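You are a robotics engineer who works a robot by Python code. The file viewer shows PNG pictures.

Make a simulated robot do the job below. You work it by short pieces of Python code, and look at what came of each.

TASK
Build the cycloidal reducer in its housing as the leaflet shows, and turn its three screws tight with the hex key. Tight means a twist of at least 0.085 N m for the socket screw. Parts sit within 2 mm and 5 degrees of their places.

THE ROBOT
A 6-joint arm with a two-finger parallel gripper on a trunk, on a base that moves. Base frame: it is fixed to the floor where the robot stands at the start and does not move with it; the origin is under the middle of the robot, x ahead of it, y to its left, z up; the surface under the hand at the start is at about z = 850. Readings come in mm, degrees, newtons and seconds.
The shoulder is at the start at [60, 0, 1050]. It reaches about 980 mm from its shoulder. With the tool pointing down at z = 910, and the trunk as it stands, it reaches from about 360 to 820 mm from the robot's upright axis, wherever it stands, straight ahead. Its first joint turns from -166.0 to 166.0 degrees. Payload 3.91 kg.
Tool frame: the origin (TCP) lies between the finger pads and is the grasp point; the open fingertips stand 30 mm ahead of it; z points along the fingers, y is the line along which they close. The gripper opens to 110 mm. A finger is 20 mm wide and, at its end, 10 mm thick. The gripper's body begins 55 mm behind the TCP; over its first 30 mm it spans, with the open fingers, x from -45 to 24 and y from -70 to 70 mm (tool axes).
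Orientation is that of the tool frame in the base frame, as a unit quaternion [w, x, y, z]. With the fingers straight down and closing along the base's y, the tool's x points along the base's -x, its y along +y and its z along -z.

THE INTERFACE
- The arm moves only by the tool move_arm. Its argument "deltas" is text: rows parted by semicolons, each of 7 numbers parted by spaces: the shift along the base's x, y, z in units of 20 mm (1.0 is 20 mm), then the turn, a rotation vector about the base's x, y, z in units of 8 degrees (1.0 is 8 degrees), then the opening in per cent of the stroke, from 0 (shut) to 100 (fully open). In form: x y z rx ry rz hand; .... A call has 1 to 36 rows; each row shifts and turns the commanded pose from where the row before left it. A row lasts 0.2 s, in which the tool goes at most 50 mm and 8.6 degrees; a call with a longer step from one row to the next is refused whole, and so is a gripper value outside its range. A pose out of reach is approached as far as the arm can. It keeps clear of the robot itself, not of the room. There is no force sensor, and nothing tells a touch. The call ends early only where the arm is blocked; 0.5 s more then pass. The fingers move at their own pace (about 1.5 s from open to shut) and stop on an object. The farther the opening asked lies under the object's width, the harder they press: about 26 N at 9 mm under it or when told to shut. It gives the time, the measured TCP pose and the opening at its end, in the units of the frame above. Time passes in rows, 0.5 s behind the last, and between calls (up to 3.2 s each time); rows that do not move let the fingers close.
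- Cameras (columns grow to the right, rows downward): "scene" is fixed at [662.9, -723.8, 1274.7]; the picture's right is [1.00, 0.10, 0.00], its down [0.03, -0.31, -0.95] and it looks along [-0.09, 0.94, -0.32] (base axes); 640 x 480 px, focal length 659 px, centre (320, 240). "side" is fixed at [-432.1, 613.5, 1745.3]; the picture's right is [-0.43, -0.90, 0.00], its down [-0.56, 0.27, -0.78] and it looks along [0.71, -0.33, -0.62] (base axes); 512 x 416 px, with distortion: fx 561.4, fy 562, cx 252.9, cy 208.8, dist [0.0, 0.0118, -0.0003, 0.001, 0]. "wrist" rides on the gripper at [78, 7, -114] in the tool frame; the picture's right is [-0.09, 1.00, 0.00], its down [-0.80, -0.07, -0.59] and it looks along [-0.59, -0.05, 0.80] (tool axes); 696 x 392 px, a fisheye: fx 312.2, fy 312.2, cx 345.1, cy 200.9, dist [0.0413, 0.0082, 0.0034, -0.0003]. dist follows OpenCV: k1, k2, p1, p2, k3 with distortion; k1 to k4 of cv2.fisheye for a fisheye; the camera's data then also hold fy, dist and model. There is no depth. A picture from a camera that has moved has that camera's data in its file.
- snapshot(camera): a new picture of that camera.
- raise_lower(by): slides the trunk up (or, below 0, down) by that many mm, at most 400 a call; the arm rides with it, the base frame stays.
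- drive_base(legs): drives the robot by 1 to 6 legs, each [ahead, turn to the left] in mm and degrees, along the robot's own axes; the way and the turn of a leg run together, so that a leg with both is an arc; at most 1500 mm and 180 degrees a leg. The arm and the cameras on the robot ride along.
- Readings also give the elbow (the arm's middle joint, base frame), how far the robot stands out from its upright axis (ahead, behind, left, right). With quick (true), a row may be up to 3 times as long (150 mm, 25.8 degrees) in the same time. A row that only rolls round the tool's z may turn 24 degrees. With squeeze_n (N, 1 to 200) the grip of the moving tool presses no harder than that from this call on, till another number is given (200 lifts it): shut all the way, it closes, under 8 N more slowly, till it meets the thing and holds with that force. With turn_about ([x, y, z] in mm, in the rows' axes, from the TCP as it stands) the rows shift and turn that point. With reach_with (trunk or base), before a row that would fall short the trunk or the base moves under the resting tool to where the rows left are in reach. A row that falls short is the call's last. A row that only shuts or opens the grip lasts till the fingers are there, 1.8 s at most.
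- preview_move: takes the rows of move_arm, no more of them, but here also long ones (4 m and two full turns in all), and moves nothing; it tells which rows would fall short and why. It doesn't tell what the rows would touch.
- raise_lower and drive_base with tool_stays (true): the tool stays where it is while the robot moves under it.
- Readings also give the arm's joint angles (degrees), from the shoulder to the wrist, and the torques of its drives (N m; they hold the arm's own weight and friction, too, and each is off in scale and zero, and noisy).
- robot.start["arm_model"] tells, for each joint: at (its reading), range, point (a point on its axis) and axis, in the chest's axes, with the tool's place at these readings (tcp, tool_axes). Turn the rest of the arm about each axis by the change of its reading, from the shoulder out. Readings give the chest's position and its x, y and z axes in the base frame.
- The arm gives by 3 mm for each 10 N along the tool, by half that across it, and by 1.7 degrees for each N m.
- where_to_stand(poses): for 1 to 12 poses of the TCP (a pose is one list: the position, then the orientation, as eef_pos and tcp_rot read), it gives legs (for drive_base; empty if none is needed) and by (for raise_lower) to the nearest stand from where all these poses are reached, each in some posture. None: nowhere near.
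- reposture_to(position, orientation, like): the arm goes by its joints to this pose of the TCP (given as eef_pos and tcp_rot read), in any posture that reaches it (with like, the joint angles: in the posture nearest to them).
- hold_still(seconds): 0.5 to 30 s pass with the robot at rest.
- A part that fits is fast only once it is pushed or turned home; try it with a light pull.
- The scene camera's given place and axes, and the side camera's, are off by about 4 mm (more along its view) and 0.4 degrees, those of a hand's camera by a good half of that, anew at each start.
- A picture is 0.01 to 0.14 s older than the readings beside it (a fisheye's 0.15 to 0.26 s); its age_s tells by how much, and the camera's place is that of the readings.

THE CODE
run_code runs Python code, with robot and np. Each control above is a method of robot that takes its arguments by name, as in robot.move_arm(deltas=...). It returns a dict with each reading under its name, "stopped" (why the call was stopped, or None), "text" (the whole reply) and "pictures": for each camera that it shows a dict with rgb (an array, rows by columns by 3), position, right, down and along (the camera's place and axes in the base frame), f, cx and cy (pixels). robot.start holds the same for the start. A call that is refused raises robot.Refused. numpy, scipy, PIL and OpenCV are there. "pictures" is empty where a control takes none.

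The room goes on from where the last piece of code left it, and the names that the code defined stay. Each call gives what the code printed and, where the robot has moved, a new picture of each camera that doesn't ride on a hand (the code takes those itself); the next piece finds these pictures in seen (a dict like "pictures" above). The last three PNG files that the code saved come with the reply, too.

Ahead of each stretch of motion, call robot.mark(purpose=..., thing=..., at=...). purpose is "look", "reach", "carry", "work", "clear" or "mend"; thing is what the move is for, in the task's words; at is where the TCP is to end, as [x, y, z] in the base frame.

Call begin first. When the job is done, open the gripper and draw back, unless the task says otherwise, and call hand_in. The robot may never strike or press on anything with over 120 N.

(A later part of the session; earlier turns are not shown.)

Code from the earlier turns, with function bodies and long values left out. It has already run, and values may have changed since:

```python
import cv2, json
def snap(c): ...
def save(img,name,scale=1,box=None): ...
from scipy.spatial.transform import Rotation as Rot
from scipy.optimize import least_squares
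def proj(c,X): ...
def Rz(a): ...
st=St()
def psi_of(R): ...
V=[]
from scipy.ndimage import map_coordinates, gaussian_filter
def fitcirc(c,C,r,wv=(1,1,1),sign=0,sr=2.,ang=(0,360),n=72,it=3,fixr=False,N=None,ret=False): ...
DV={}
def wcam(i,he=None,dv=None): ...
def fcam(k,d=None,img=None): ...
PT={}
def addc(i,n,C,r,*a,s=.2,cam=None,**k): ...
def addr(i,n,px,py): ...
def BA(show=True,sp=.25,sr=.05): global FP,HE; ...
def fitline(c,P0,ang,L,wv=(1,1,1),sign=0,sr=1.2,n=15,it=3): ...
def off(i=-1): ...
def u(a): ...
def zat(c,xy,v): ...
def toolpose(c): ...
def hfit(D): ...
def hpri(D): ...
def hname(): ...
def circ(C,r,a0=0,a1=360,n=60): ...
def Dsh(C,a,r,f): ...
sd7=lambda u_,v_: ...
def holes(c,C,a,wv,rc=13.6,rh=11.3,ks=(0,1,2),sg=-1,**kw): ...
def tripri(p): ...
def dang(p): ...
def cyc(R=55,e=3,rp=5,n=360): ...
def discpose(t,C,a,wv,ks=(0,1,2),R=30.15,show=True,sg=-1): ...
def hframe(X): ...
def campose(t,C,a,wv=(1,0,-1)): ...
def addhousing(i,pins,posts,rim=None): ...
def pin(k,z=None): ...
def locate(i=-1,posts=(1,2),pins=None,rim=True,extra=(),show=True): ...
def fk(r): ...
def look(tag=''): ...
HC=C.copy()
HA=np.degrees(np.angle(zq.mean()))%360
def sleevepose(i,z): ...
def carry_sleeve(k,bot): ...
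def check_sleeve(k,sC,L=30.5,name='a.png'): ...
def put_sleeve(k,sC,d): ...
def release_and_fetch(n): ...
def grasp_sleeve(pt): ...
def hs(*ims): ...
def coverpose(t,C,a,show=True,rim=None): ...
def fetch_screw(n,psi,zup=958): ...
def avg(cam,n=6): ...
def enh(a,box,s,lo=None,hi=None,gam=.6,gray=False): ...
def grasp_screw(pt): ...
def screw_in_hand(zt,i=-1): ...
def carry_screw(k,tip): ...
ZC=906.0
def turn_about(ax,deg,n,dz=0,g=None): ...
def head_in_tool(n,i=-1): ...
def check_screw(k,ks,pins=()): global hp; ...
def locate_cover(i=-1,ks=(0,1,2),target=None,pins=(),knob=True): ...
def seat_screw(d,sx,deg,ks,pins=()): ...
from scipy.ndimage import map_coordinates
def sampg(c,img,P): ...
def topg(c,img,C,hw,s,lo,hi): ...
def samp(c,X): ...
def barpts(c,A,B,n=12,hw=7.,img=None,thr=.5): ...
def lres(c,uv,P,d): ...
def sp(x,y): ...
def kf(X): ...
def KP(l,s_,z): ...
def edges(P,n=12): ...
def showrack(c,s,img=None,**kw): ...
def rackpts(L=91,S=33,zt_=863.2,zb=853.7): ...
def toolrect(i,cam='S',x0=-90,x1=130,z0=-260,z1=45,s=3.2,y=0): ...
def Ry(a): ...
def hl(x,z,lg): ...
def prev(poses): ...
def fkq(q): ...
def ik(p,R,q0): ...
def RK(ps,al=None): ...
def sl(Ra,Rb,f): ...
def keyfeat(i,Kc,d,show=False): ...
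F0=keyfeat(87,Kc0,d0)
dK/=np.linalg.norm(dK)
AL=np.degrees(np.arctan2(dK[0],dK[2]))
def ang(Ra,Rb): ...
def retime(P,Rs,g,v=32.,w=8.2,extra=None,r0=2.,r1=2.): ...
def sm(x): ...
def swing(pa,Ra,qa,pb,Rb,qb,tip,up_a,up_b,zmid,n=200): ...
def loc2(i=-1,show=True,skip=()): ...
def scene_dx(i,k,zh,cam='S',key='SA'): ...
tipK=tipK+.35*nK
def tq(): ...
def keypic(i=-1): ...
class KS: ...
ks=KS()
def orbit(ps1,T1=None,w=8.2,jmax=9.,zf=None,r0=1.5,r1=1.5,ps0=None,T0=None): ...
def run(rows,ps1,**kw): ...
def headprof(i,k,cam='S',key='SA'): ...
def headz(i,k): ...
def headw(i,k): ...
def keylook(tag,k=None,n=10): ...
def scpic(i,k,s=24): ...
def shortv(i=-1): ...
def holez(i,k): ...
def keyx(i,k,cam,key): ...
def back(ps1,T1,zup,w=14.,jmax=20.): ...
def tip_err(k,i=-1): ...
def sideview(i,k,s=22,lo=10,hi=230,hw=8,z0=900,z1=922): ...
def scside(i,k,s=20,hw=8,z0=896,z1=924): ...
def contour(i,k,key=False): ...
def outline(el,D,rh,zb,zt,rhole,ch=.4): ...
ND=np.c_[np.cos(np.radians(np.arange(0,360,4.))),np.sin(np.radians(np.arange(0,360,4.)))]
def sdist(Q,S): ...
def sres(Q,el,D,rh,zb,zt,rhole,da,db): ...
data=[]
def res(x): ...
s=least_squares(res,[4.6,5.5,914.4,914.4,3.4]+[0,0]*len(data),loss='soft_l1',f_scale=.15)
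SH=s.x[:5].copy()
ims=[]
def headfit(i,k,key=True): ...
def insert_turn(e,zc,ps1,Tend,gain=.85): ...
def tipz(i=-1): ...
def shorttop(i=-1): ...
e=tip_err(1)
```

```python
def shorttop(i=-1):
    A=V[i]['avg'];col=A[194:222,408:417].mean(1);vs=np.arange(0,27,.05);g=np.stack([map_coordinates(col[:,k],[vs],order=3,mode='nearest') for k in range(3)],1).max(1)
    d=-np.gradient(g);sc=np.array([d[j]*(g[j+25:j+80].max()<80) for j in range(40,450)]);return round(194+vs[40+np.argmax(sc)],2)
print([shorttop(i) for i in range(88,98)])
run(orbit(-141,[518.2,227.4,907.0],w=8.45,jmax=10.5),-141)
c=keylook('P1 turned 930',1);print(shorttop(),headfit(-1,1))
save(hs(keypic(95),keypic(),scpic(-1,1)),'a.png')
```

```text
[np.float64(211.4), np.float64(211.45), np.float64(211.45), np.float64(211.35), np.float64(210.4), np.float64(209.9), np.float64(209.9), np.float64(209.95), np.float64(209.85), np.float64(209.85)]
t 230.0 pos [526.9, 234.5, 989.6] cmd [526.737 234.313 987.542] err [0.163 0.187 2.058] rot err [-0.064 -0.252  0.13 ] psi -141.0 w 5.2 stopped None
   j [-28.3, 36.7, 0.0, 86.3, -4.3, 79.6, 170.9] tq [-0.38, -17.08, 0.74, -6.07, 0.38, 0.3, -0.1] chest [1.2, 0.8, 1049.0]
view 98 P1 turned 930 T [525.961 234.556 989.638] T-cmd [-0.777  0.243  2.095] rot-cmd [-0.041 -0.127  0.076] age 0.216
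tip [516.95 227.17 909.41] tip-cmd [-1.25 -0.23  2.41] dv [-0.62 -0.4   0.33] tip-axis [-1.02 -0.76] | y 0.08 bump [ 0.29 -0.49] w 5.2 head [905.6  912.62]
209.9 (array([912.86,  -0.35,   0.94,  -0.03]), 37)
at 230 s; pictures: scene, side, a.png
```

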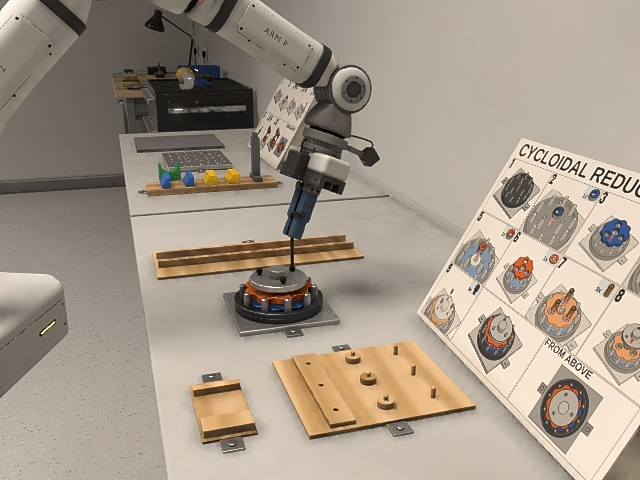

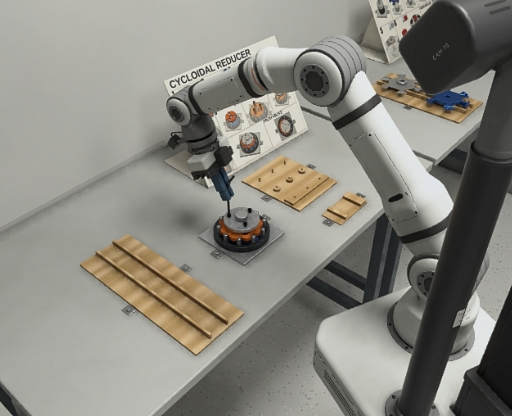

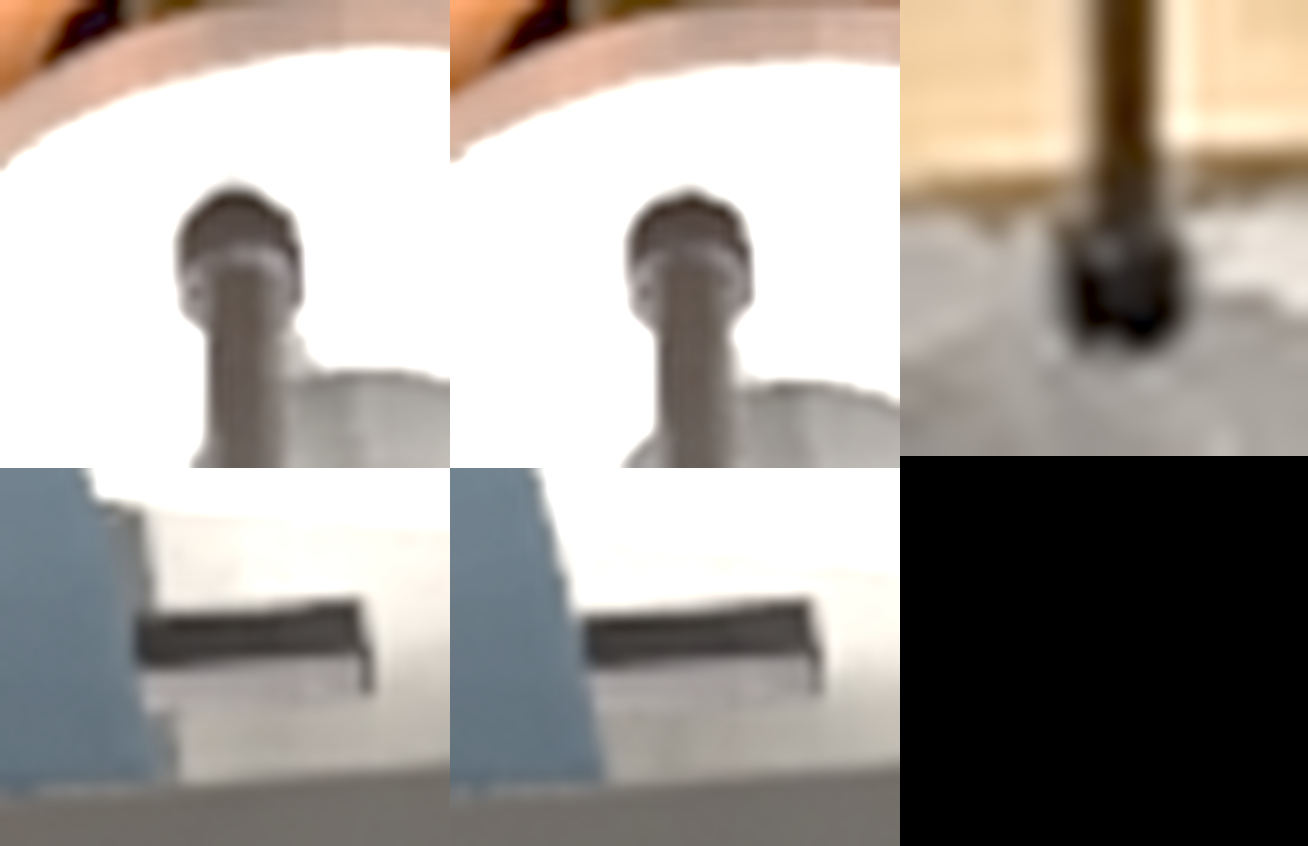

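```python
def shift(A,B,box,mask=None):
    A=gaussian_filter(A.mean(2),.8);B=gaussian_filter(B.mean(2),.8);yy,xx=np.mgrid[box[1]:box[3],box[0]:box[2]];a=A[yy,xx]
    s=least_squares(lambda x:(x[2]*map_coordinates(B,[yy+x[1],xx+x[0]],order=3)+x[3]-a).ravel(),[0,0,1,0],loss='soft_l1',f_scale=4);return np.round(s.x[:2],2)
from scipy.ndimage import gaussian_filter
bb=(270,0,470,160);save(hs(*[enh(V[i]['avg'],bb,3,0,255,.8) for i in(92,95,98)]),'a.png')
c=wcam(95);boxes={'head':(333,78,350,99),'knob':(350,96,385,112),'cover edge':(322,58,372,76),'short':(400,205,424,225),'P0':tuple(int(v) for v in np.r_[proj(c,[*PT['P0'][:2],912])[0]-11,proj(c,[*PT['P0'][:2],912])[0]+12])}
for k in range(10):
    uv=proj(c,pin(k))[0]
    if 9<uv[1]<110: boxes['pin%d'%k]=tuple(int(v) for v in np.r_[uv-8,uv+9])
for n,b_ in boxes.items(): print(n,shift(V[92]['avg'],V[95]['avg'],b_),shift(V[95]['avg'],V[98]['avg'],b_))
for i in(92,95,98): loc2(i)
print('94->97',[(n,shift(V[94]['avg'],V[97]['avg'],b_)) for n,b_ in {'head':(333,78,350,99),'bg':(290,30,330,100),'bg2':(370,30,420,100)}.items()])
print('93->96',[(n,shift(V[93]['avg'],V[96]['avg'],b_)) for n,b_ in {'head':(333,70,350,88),'bg':(290,30,330,100),'bg2':(370,30,420,100)}.items()])
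```

```text
head [0.09 0.05] [-0.01  0.18]
knob [ 0.99 -0.03] [-1.85  1.44]
cover edge [ 1.17 -0.  ] [-2.26  1.31]
short [ 0.02 -0.16] [-0.15  0.02]
P0 [ 1.55 -0.61] [-3.08  2.89]
pin1 [ 0.69 -1.43] [-1.17  4.53]
pin2 [-0.17 -1.18] [1.5  3.38]
pin3 [-0.93  0.07] [2.66 0.73]
pin4 [-0.46  1.07] [ 0.84 -1.57]
pin5 [0.7  1.48] [-2.14 -2.09]
pin0 [-0.13  0.27]; pin1 [-0.19 -0.24]; pin2 [-0.08 -0.16]; pin3 [-0.05 -0.12]; pin4 [0.18 0.06]; pin5 [0.21 0.19]; pin6 [0.56 0.36];  
located 92 dv [-0.3    0.93   0.242  0.055  0.075  1.506] off [0.03  1.27  2.974] cost 32.1 tip [518.427 228.419 910.692]
pin0 [0.11 0.38]; pin1 [-0.09 -0.14]; pin2 [-0.04 -0.28]; pin3 [-0.05 -0.14]; pin4 [0.1  0.06]; pin5 [-0.06  0.12]; pin6 [0.1  0.37];  
located 95 dv [ 0.614  0.675 -0.111  0.003  0.023  0.225] off [-0.158  1.007  2.779] cost 6.6 tip [518.264 228.378 910.358]
pin0 [-0.3  -0.22]; pin4 [ 0.07 -0.63]; pin5 [-0.04  1.37];  
located 98 dv [-0.975 -0.314  0.249  0.006  0.041  0.121] off [-1.751 -0.071  2.344] cost 20.6 tip [516.593 227.25  909.336]
94->97 [('head', array([0.24, 0.16])), ('bg', array([0.17, 0.52])), ('bg2', array([0.51, 0.18]))]
93->96 [('head', array([-1.36, -0.87])), ('bg', array([-1.31, -0.52])), ('bg2', array([-1.42, -1.1 ]))]
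at 230 s; pictures: a.png
```

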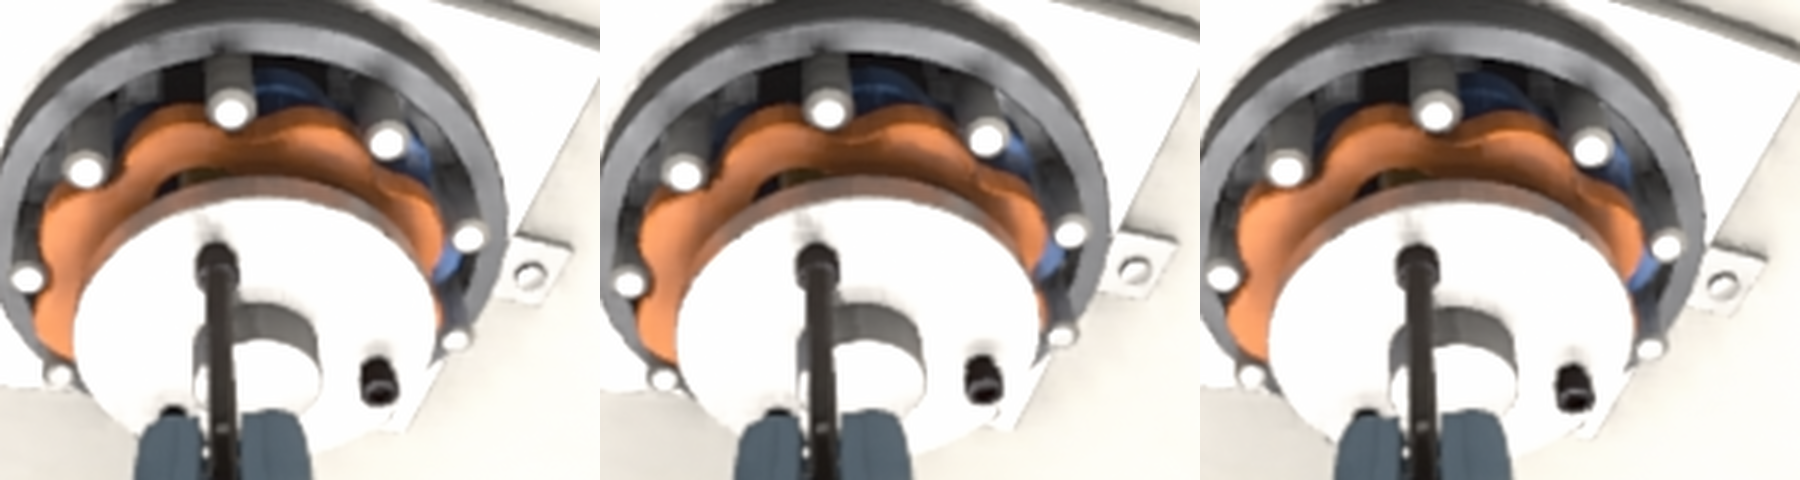

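```python
c0=snap('wrist');A=avg('wrist',10)
print('now vs avg98',[(n,shift(V[98]['avg'],A,b_).tolist()) for n,b_ in boxes.items() if n in('pin1','pin3','pin5')])
print('rgb98 vs avg98',[(n,shift(V[98]['avg'],V[98]['rgb'].astype(float),b_).tolist()) for n,b_ in boxes.items() if n in('pin1','pin3','pin5')])
print('rgb95 vs avg95',[(n,shift(V[95]['avg'],V[95]['rgb'].astype(float),b_).tolist()) for n,b_ in boxes.items() if n in('pin1','pin3','pin5')])
print('rgb92 vs avg92',[(n,shift(V[92]['avg'],V[92]['rgb'].astype(float),b_).tolist()) for n,b_ in boxes.items() if n in('pin1','pin3','pin5')])
for i in(92,95,98): print(i,np.round(V[i]['position'],1),np.round(V[i]['right'],3),V[i]['r']['joint angles'],V[i]['age_s'])
print(np.round(c0['position'],1),np.round(c0['right'],3)); print(robot.snapshot(camera='wrist')['text'][:1200])
```

```text
now vs avg98 [('pin1', [-0.0, 0.0]), ('pin3', [0.01, 0.0]), ('pin5', [0.0, 0.01])]
rgb98 vs avg98 [('pin1', [-0.0, 0.01]), ('pin3', [0.01, 0.01]), ('pin5', [0.0, 0.01])]
rgb95 vs avg95 [('pin1', [0.01, -0.01]), ('pin3', [-0.0, -0.0]), ('pin5', [0.0, -0.0])]
rgb92 vs avg92 [('pin1', [0.01, -0.0]), ('pin3', [0.0, -0.01]), ('pin5', [-0.0, 0.0])]
92 [ 620.6  303.  1066.1] [ 0.563 -0.826  0.037] [-28.3, 36.8, 0.0, 85.8, -4.3, 80.1, 171.0] 0.213
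95 [ 619.2  303.6 1066.7] [ 0.56  -0.828  0.036] [-28.3, 36.6, 0.0, 86.2, -4.3, 79.7, 171.1] 0.198
98 [ 618.7  303.7 1065. ] [ 0.565 -0.824  0.036] [-28.3, 36.7, 0.0, 86.3, -4.3, 79.6, 170.9] 0.216
[ 618.7  303.7 1065. ] [ 0.565 -0.824  0.036]
taken
at 230 s; pictures: none, as the robot has not moved
```

```python
for i in range(89,99): print(i,'plate L',shift(V[88]['SA'],V[i]['SA'],(218,288,250,340)),'lug',shift(V[88]['SA'],V[i]['SA'],(280,322,310,342)),'plate R',shift(V[88]['SA'],V[i]['SA'],(318,300,345,332)),'pins',shift(V[88]['SA'],V[i]['SA'],(250,295,310,320)))
g=lambda i:V[i]['avg'].mean(2)
save(np.clip(np.stack([g(95),g(98),g(98)],2),0,255).astype(np.uint8),'a.png',2)
save(np.clip(np.stack([V[88]['SA'].mean(2),V[98]['SA'].mean(2),V[98]['SA'].mean(2)],2),0,255).astype(np.uint8),'b.png',7,(200,230,360,350))
```

```text
89 plate L [ 0. -0.] lug [ 0.01 -0.  ] plate R [ 0.01 -0.03] pins [-0. -0.]
90 plate L [0.05 0.04] lug [0.03 0.03] plate R [ 0.17 -0.15] pins [-0.01 -0.03]
91 plate L [-0.03 -0.09] lug [-0.03 -0.03] plate R [-0.05 -0.02] pins [-0.01 -0.03]
92 plate L [-0.05 -0.07] lug [ 0.   -0.03] plate R [-0.01 -0.02] pins [ 0.02 -0.01]
93 plate L [0.02 0.02] lug [-0.01  0.01] plate R [ 0.02 -0.1 ] pins [0. 0.]
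94 plate L [0.03 0.03] lug [0.07 0.  ] plate R [-0.18  0.24] pins [ 0.03 -0.02]
95 plate L [-0.05 -0.07] lug [ 0.   -0.03] plate R [-0.01 -0.02] pins [ 0.01 -0.01]
96 plate L [0.01 0.02] lug [-0.01  0.01] plate R [ 0.03 -0.11] pins [ 0. -0.]
97 plate L [0.03 0.03] lug [0.06 0.  ] plate R [-0.14  0.2 ] pins [ 0.03 -0.03]
98 plate L [-0.05 -0.06] lug [-0.01 -0.03] plate R [-0.   -0.02] pins [ 0.01 -0.  ]
at 230 s; pictures: a.png, b.png
```

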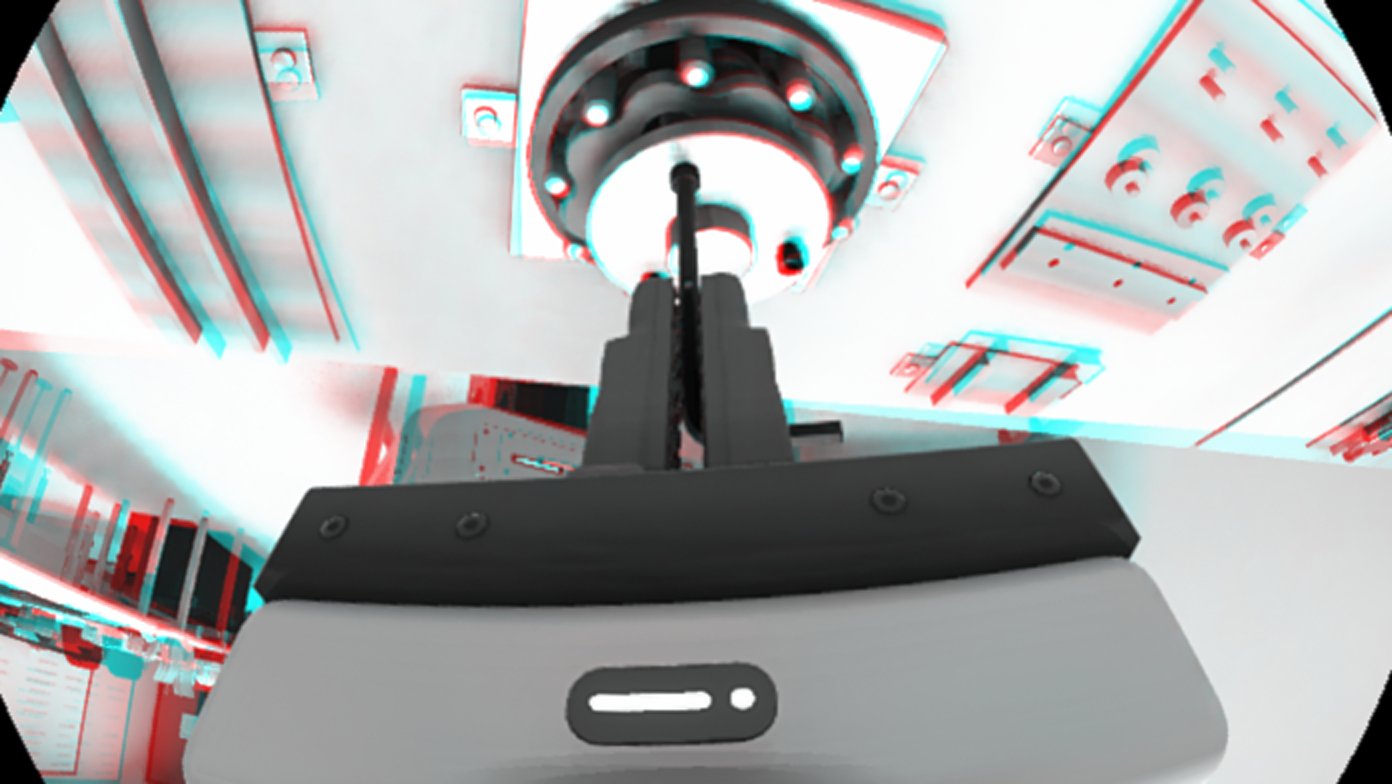

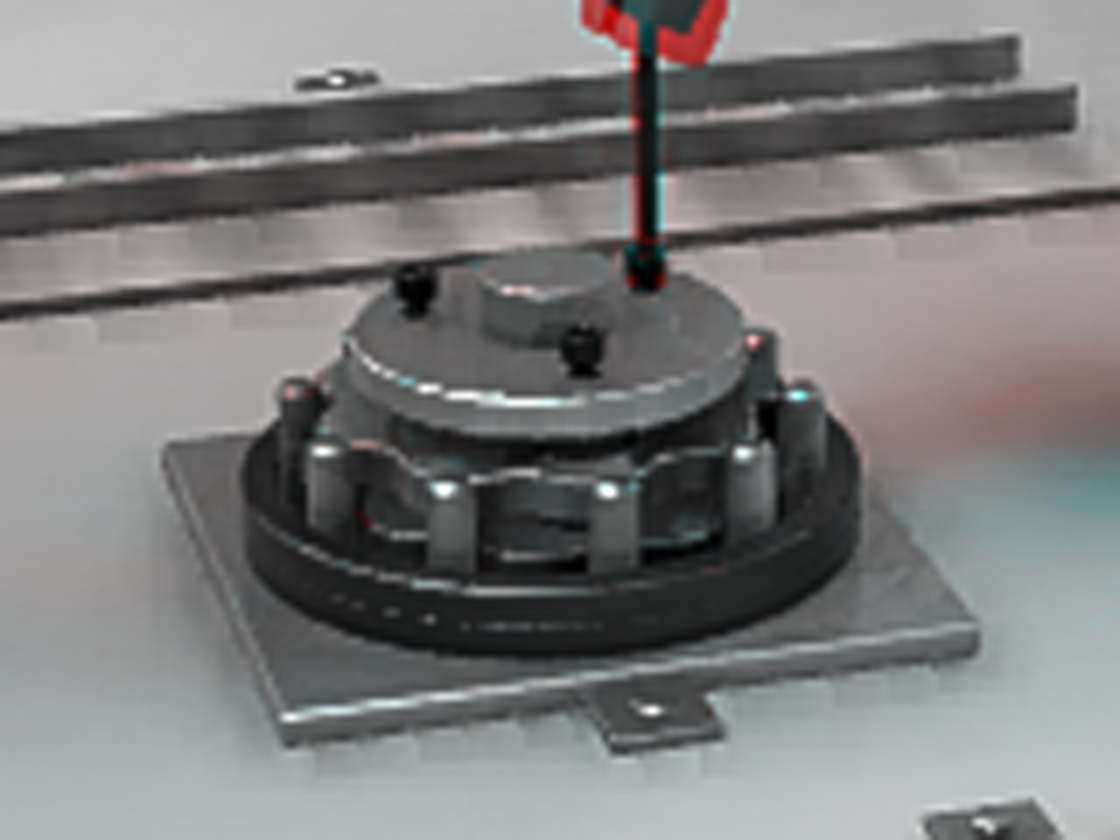

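```python
def lagdv(i,a):
    T,R=toolpose(V[i]);tp=T+R@tipK;T2=tp+Rz(a)@(T-tp);return np.r_[T2-T,0,0,a]
def loc2(i=-1,show=True,skip=()):
    """hand's place from the pins' tops; the picture may lag the readings by a turn about the key"""
    i=i%len(V);A=V[i].get('avg',V[i]['rgb']);c=wcam(i,None,np.zeros(6));az=np.degrees(np.arctan2(*(c['position'][:2]-HC[:2])[::-1]))
    kk=[k for k in range(10) if k not in skip and proj(c,pin(k))[0][1]>7 and abs((HA+36*k-az+180)%360-180)<112]
    def score(d):
        cc=wcam(i,None,d);return sum(sampg(cc,A,circ(pin(k),2.4,n=12)).mean()-sampg(cc,A,circ(pin(k),4.2,n=12)).mean() for k in kk)
    d0_=np.array([.3,.6,0,0,0,0]);aa=np.arange(-5,5.1,.5);a0=aa[np.argmax([score(d0_+lagdv(i,a)) for a in aa])];x=np.r_[d0_,a0];L1=lagdv(i,1.)
    for it in range(3):
        c=wcam(i,None,x[:6]+x[6]*L1);c['rgb']=A;ob=[];txt=''
        for k in kk:
            C2,r2,e=fitcirc(c,pin(k),3.35,(1,1,1),1,sr=1.2 if it==0 else .8)
            if e>.36 or abs(r2-3.35)>.45: continue
            ob.append((pin(k),proj(c,C2)[0],.25*max(1,e/.15)));txt+='pin%d %s; '%(k,np.round((C2-pin(k))[:2],2))
        def res(d):
            cc=wcam(i,None,d[:6]+d[6]*L1);return np.concatenate([((proj(cc,X)[0]-uv)/s) for X,uv,s in ob]+[(d-np.r_[d0_,0])/np.array([.6,.6,.4,.08,.08,.1,3])])
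        s=least_squares(res,x,loss='soft_l1',f_scale=2);x=s.x
    DV[i]=x[:6]+x[6]*L1;V[i]['lag']=x[6];V[i]['np']=len(ob);c=wcam(i)
    if show: print(i,'n',len(ob),'dv',np.round(x[:3],2),'lag %.1f'%x[6],'cost %.1f'%s.cost,'tip',np.round(c['T']+c['Rt']@tipK,2))
    return c
for i,tn in zip(range(88,99),(0,0,60,180,330,330,393,633,633,696,936)): print(tn,end=' ');loc2(i);print('     head',headfit(i,1),'P0',headfit(i,0,False))
```

```text
0 88 n 6 dv [0.25 0.49 0.58] lag 0.2 cost 2.0 tip [518.77 227.42 919.76]
     head (array([914.55,   0.22,  -0.12,  -0.01]), 37) P0 (array([915.4 ,   0.09,  -0.43,  -0.16]), 48)
0 89 n 6 dv [0.67 0.73 0.44] lag 0.1 cost 2.3 tip [518.22 228.23 912.77]
     head (array([914.93,   0.29,  -0.04,   0.05]), 37) P0 (array([915.41,   0.12,  -0.42,  -0.18]), 47)
60 90 n 3 dv [0.6  0.81 0.18] lag 0.3 cost 0.7 tip [518.13 228.43 911.78]
     head (array([915.06,   0.51,   0.08,   0.1 ]), 27) P0 (array([915.1 ,   0.5 ,  -0.13,   0.09]), 48)
180 91 n 0 dv [0.3 0.6 0. ] lag -0.0 cost 0.0 tip [519.04 228.41 910.8 ]
     head (array([914.61,  -0.15,   0.  ,  -0.01]), 2) P0 (array([915.47,  -0.51,  -0.7 ,   0.07]), 41)
330 92 n 7 dv [-0.17  0.81  0.28] lag 1.8 cost 2.6 tip [518.41 228.45 910.73]
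     head (array([914.17,  -0.09,  -0.15,   0.01]), 37) P0 (array([915.35,  -0.25,  -0.2 ,  -0.05]), 48)
330 93 n 5 dv [ 0.14  0.87 -0.12] lag -0.2 cost 1.8 tip [518.33 229.05 916.98]
     head (array([914.29,   0.46,  -0.1 ,   0.02]), 36) P0 (array([915.22,   0.32,  -0.17,  -0.02]), 48)
393 94 n 1 dv [0.22 0.53 0.  ] lag 1.1 cost 0.1 tip [518.11 228.18 910.65]
     head (array([913.86,   0.17,  -0.06,   0.08]), 4) P0 (array([915.02,   0.04,   0.22,   0.17]), 41)
633 95 n 7 dv [ 0.59  0.71 -0.11] lag 0.4 cost 2.5 tip [518.23 228.39 910.36]
     head (array([913.34,  -0.11,  -0.04,   0.04]), 37) P0 (array([915.26,  -0.21,  -0.13,  -0.04]), 48)
633 96 n 5 dv [0.   0.89 1.05] lag -0.2 cost 4.7 tip [517.32 228.44 916.74]
     head (array([913.16,   0.36,  -0.07,   0.03]), 37) P0 (array([915.25,   0.4 ,  -0.36,  -0.05]), 48)
696 97 n 1 dv [ 0.71  0.73 -0.06] lag 1.2 cost 0.4 tip [518.14 228.8  909.87]
     head (array([914.16,   0.18,  -0.05,   0.06]), 8) P0 (array([915.1 ,   0.33,   0.41,   0.14]), 40)
936 98 n 7 dv [0.42 0.66 0.09] lag 3.6 cost 2.2 tip [518.03 228.19 909.18]
     head (array([912.84,  -0.16,  -0.31,   0.01]), 37) P0 (array([915.1 ,  -0.26,  -0.21,  -0.01]), 48)
at 230 s; pictures: none, as the robot has not moved
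```

```python
run(back(162,[518.4,227.05,915.6],923),162,quick=True)
c=keylook('over P1 again',1);e=tip_err(1);print(shorttop(),headfit(-1,1))
def headfit2(i,k,key=True):
    Q,el,D=contour(i,k,key)
    s=least_squares(lambda x:np.r_[sres(Q,el,D,x[3],x[4],x[0],3.6,x[1],x[2]),x[1]*.1,x[2]*3],[913,0,0,4.63,907.3],loss='cauchy',f_scale=.2)
    return 'zt %.2f zb %.2f r %.2f hh %.2f n %d'%(s.x[0],s.x[4],s.x[3],s.x[0]-s.x[4],len(Q))
for i in(95,96,98,99): print(i,headfit2(i,1))
save(hs(*[sideview(i,k,20,z0=896,z1=924) for i,k in [(93,1),(96,1),(98,1),(99,1),(99,0)]],scside(99,1)),'a.png')
```

```text
t 236.1 pos [529.6, 224.6, 996.0] cmd [528.848 223.655 996.142] err [ 0.752  0.945 -0.142] rot err [-0.262  0.306 -0.258] psi 161.6 w 5.2 stopped None
   j [-20.1, 33.8, 0.0, 90.4, 14.5, 74.9, -147.6] tq [0.26, -19.54, 0.79, -7.2, 0.46, 0.26, 0.07] chest [1.2, 0.9, 1048.9]
view 99 over P1 again T [528.652 224.398 996.343] T-cmd [-0.196  0.742  0.201] rot-cmd [-0.152  0.192 -0.295] age 0.222
tip [518.54 229.15 916.04] tip-cmd [0.14 2.1  0.44] dv [0.59 1.51 0.21] tip-axis [0.56 1.22] | y -0.07 bump [ 0.36 -1.27] w 5.2 head [905.68 912.58]
S 0.27 D -0.46  W [0.21 0.83] -> tip error [0.16 0.68]
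209.85 (array([912.73,   0.49,  -0.26,   0.04]), 37)
95 zt 913.52 zb 907.12 r 4.62 hh 6.40 n 37
96 zt 913.25 zb 907.04 r 4.62 hh 6.21 n 37
98 zt 912.51 zb 906.56 r 4.62 hh 5.95 n 37
99 zt 912.59 zb 906.55 r 4.65 hh 6.04 n 37
at 236 s; pictures: scene, side, a.png
```

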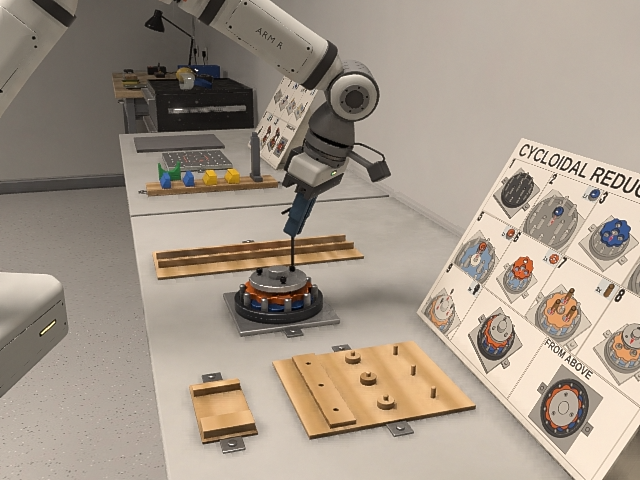

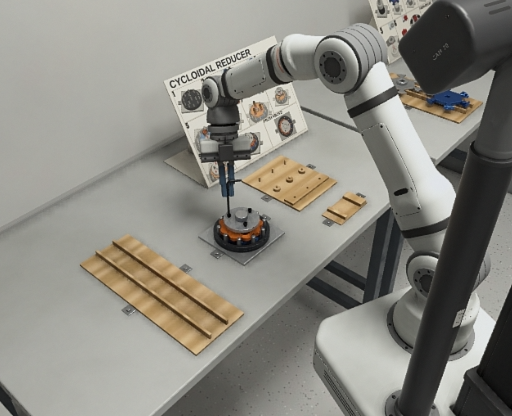

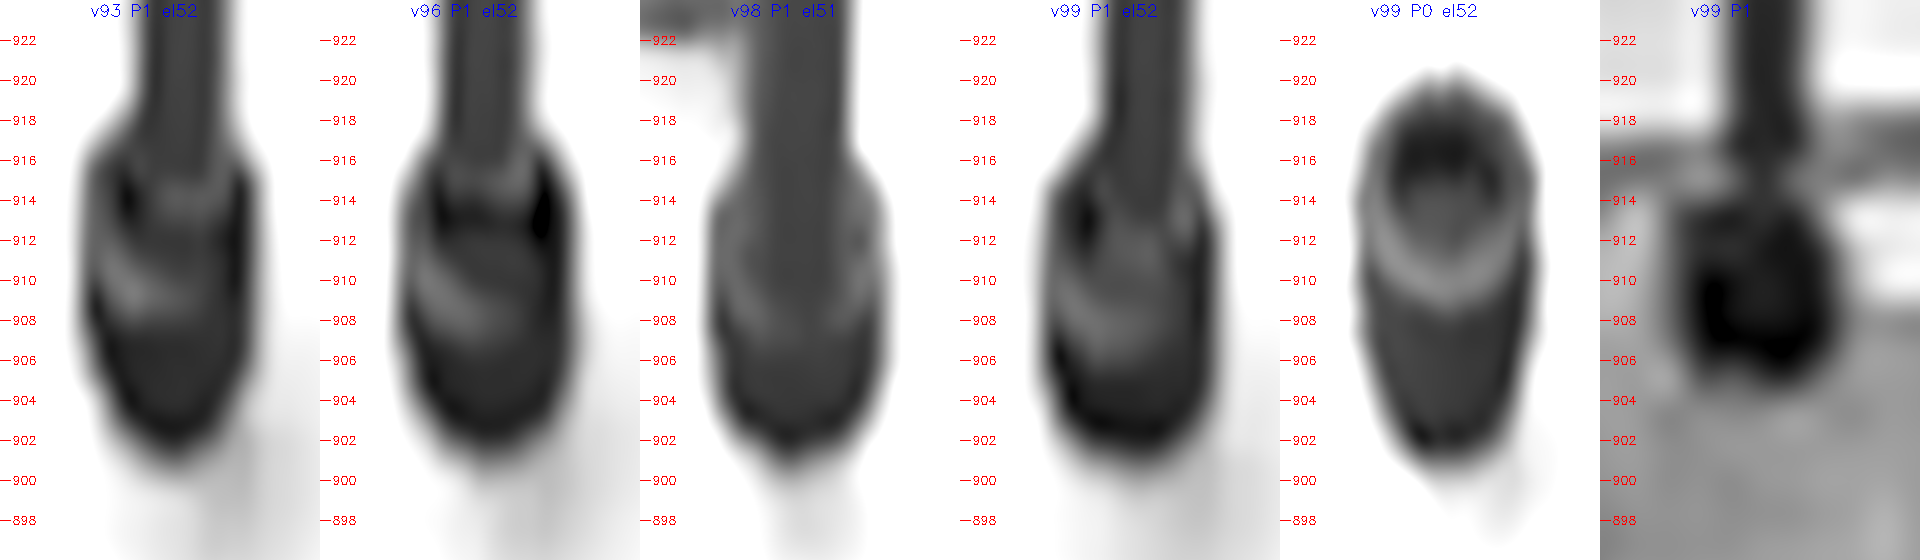

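```python
def step(d,dz=-.05):
    rows=orbit(ks.psi-d,ks.T+[0,0,dz],w=8.4,jmax=12,r0=1,r1=1);run(rows+rows[-1:],ks.psi-d,verbose=False)
def qlook(tag,k):
    with contextlib.redirect_stdout(io.StringIO()): c=keylook(tag,k,n=6)
    r=st.last;sv=shorttop();print(tag,'psi',round(ks.psi),'short %.2f'%sv,'tipz %.2f'%tipz(),'FKz %.2f'%toolpose(V[-1])[0][2],'w',r['gripper_width'],'tq7',r['joint torques'][6],'rot',np.round(Rot.from_matrix(toolpose(V[-1])[1]@st.R.T).as_rotvec(degrees=True),2),'y',np.round(np.median(V[-1]['kf']['y']),2),'bump',np.round(V[-1]['kf']['bump']-F0['bump'],1));return sv
import contextlib,io
run(insert_turn(e,906.4,82,(518.1,227.45)),82)
sv0=209.87;sv=qlook('P1 stroke 4',1)
if tipz()<909.9:
    while abs(sv-sv0)<.7 and ks.psi>-125:
        step(24);sv=qlook('P1 tighten',1)
save(hs(keypic(-3),keypic(-2),keypic(),scpic(-1,1)),'a.png')
```

```text
t 240.6 pos [516.3, 217.3, 988.9] cmd [516.571 216.572 986.942] err [-0.271  0.728  1.958] rot err [ 0.294 -0.265 -0.157] psi 81.9 w 5.2 stopped None
   j [-17.1, 20.5, 0.0, 114.2, 33.9, 39.8, -90.1] tq [-0.68, -12.12, 0.74, -4.98, -0.06, 0.53, 0.01] chest [1.0, 0.8, 1048.9]
P1 stroke 4 psi 82 short 209.85 tipz 908.52 FKz 989.02 w 5.2 tq7 0.01 rot [ 0.27 -0.21 -0.14] y -0.11 bump [ 0.4 -1.3]
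P1 tighten psi 58 short 209.90 tipz 908.99 FKz 989.43 w 5.2 tq7 0.03 rot [ 0.35 -0.4  -0.18] y -0.1 bump [ 0.4 -1.5]
P1 tighten psi 34 short 209.85 tipz 908.98 FKz 989.45 w 5.2 tq7 -0.04 rot [ 0.1  -0.4  -0.13] y -0.13 bump [ 0.4 -1.6]
P1 tighten psi 10 short 209.90 tipz 908.91 FKz 989.48 w 5.2 tq7 -0.01 rot [ 0.07 -0.3  -0.11] y -0.18 bump [ 0.3 -1.2]
P1 tighten psi -14 short 209.95 tipz 908.83 FKz 988.95 w 5.2 tq7 0.01 rot [ 0.   -0.44  0.07] y -0.09 bump [ 0.3 -1.1]
P1 tighten psi -38 short 210.65 tipz 908.37 FKz 988.76 w 5.2 tq7 0.08 rot [-0.33 -0.35 -0.18] y -0.02 bump [ 0.3 -1. ]
at 247 s; pictures: scene, side, a.png
```

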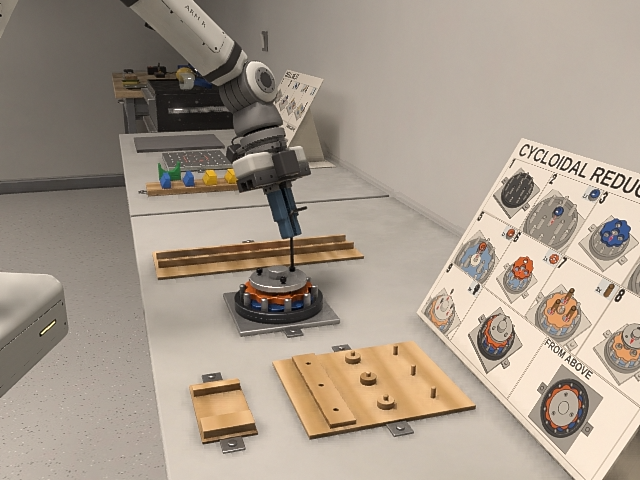

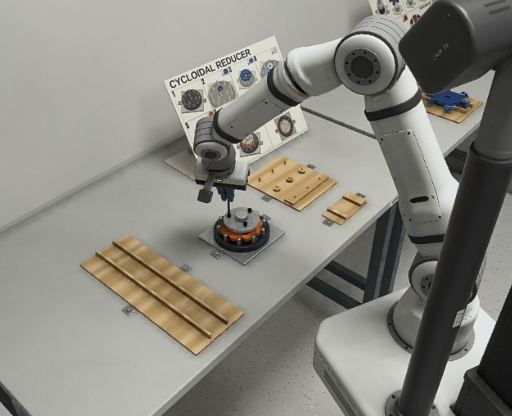

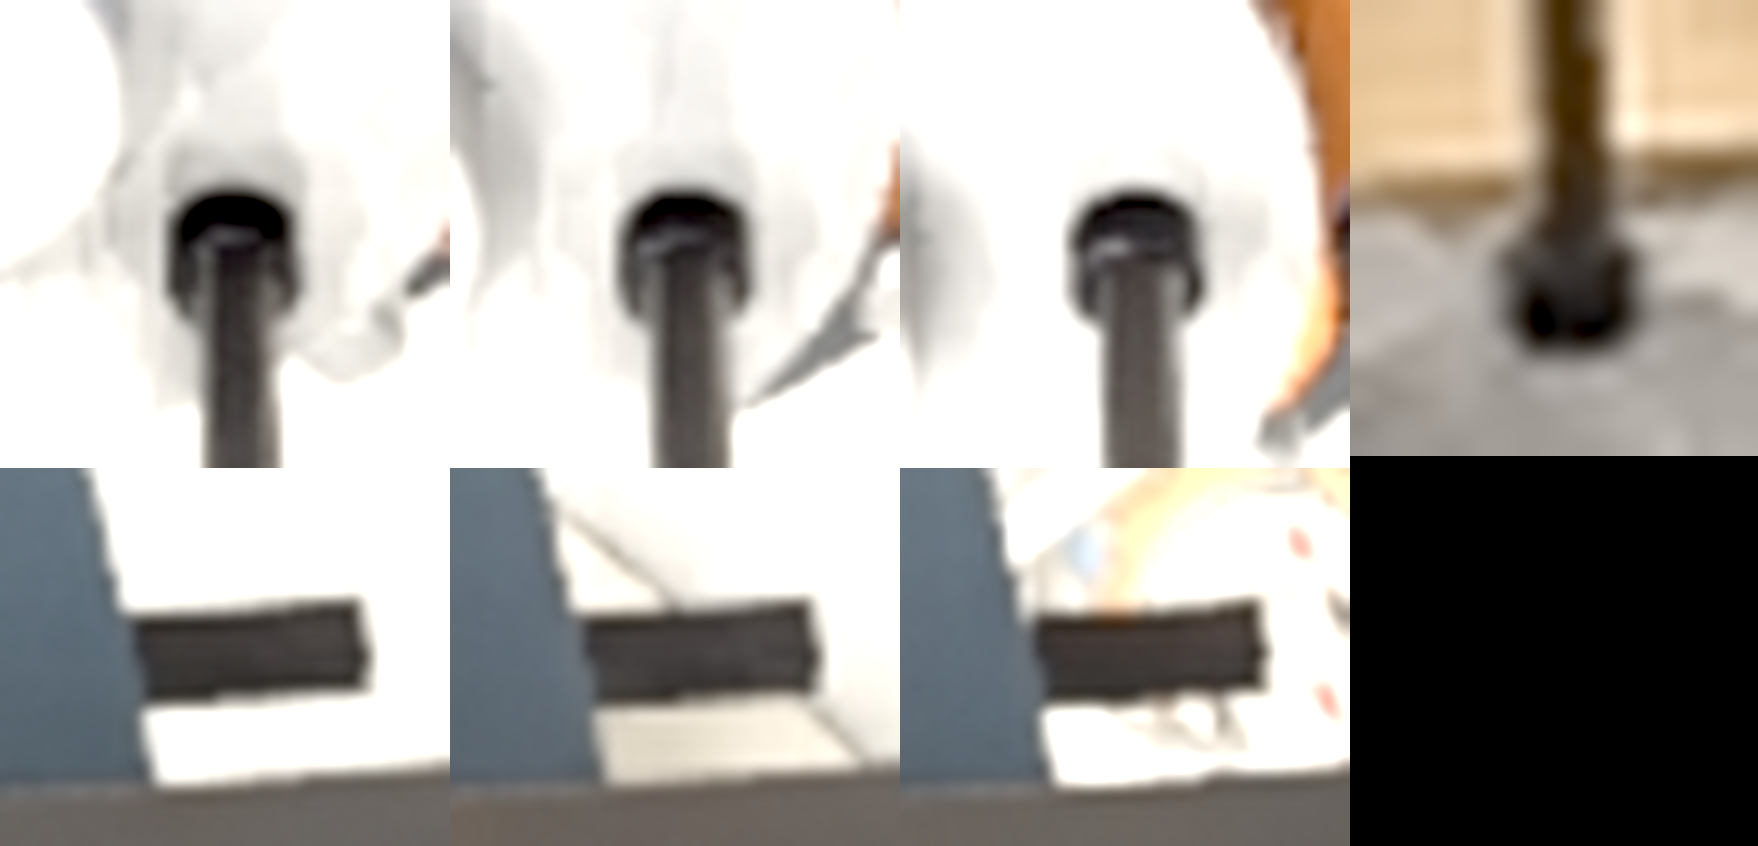

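```python
def keyline(i,cam='S',key='SA'):
    c=wcam(i);cs=fcam(cam,img=V[i][cam]);A=V[i][key];tp=c['T']+c['Rt']@tipK;d=c['Rt']@dK
    uv,w=barpts(cs,tp-8*d,tp-44*d,n=19,hw=8,img=A);e=lres(cs,uv,tp,d);return np.round([e[:6].mean(),e[6:12].mean(),e[12:].mean()],2)
for i in(88,93,96,99,91,92,95,98,103,104): print(i,round(psi_of(V[i]['cR']@Ry(AL))),keyline(i),V[i].get('np'))
ims=[enh(V[i]['avg'],(325,120,365,232),8,0,170,.7) for i in(88,93,96,99,105)];save(hs(*ims),'a.png')
```

```text
88 -171 [ 0.11  0.05 -0.05] 6
93 162 [-0.29 -0.21 -0.13] 5
96 162 [0.26 0.21 0.38] 5
99 162 [-0.39 -0.38 -0.24] 5
91 9 [-0.99 -1.08 -1.32] 0
92 -141 [-0.47 -0.33 -0.42] 7
95 -141 [-0.36 -0.31 -0.39] 7
98 -141 [-0.03  0.08 -0.02] 7
103 10 [-1.13 -1.33 -1.69] 1
104 -14 [-1.32 -1.7  -1.85] 3
at 247 s; pictures: a.png
```

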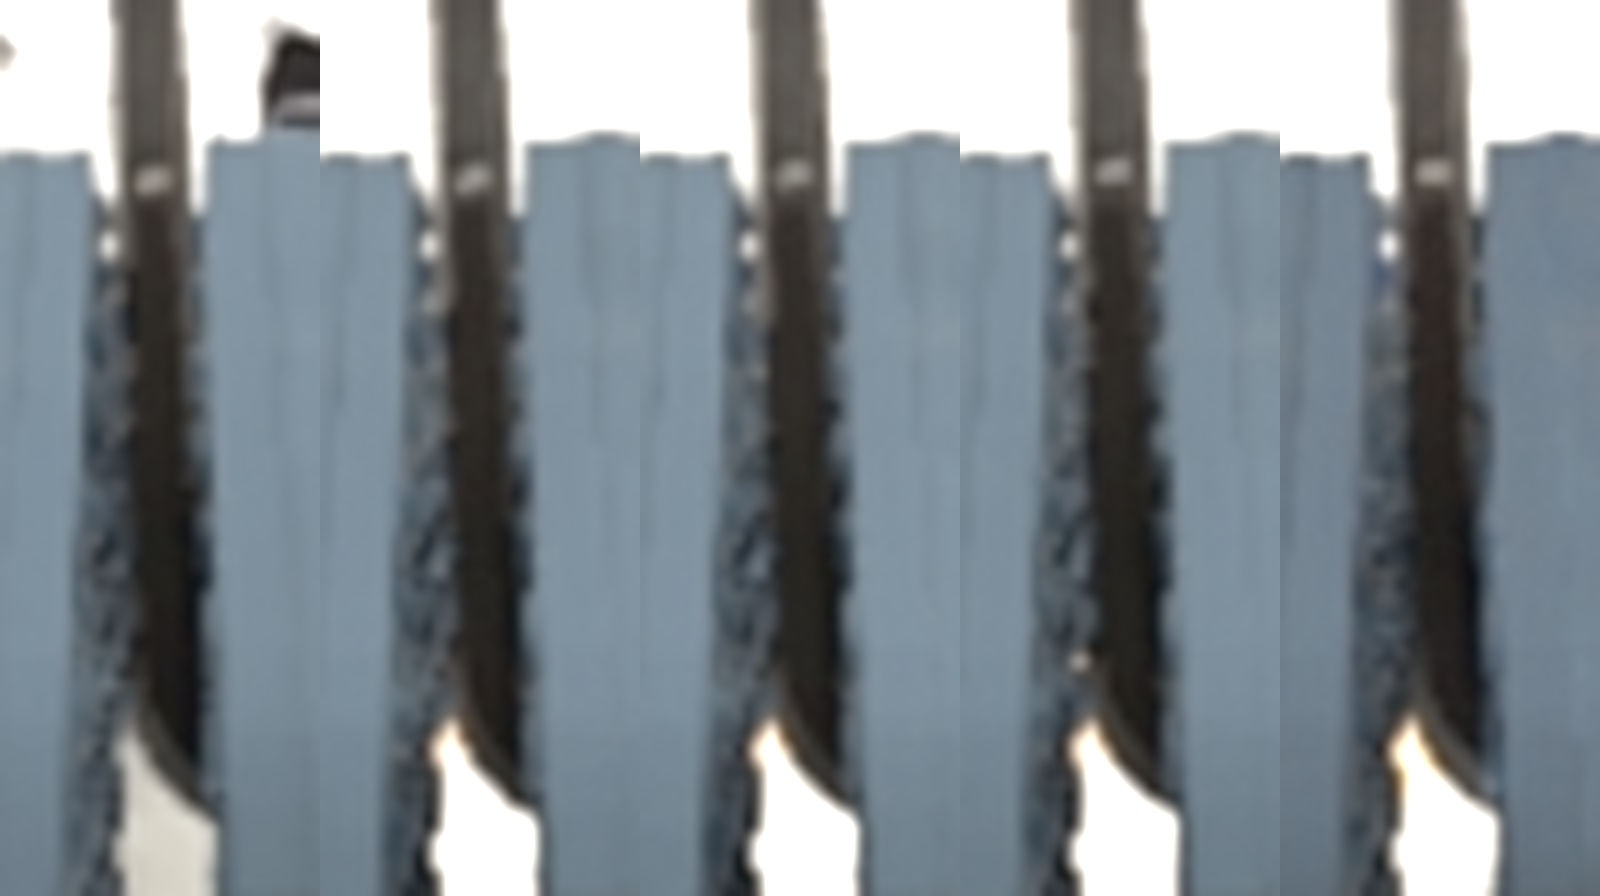

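```python
while 209.2<sv<211.8 and ks.psi>-125:
    step(25.5);sv=qlook('P1 tighten',1)
save(hs(keypic(-3),keypic(-2),keypic(),scpic(-1,1)),'a.png')
```

```text
P1 tighten psi -64 short 210.55 tipz 908.82 FKz 988.93 w 5.2 tq7 0.02 rot [-0.2  -0.5  -0.03] y 0.02 bump [ 0.1 -0.6]
P1 tighten psi -89 short 210.55 tipz 908.86 FKz 989.24 w 5.2 tq7 0.05 rot [-0.11 -0.17  0.18] y 0.2 bump [ 0.  -0.6]
P1 tighten psi -114 short 211.15 tipz 908.73 FKz 989.16 w 5.2 tq7 0.05 rot [-0.26 -0.29  0.09] y 0.22 bump [ 0.1 -0.5]
P1 tighten psi -140 short 211.10 tipz 908.55 FKz 989.01 w 5.2 tq7 0.05 rot [-0.03 -0.11  0.09] y 0.12 bump [ 0.1 -0.6]
at 252 s; pictures: scene, side, a.png
```

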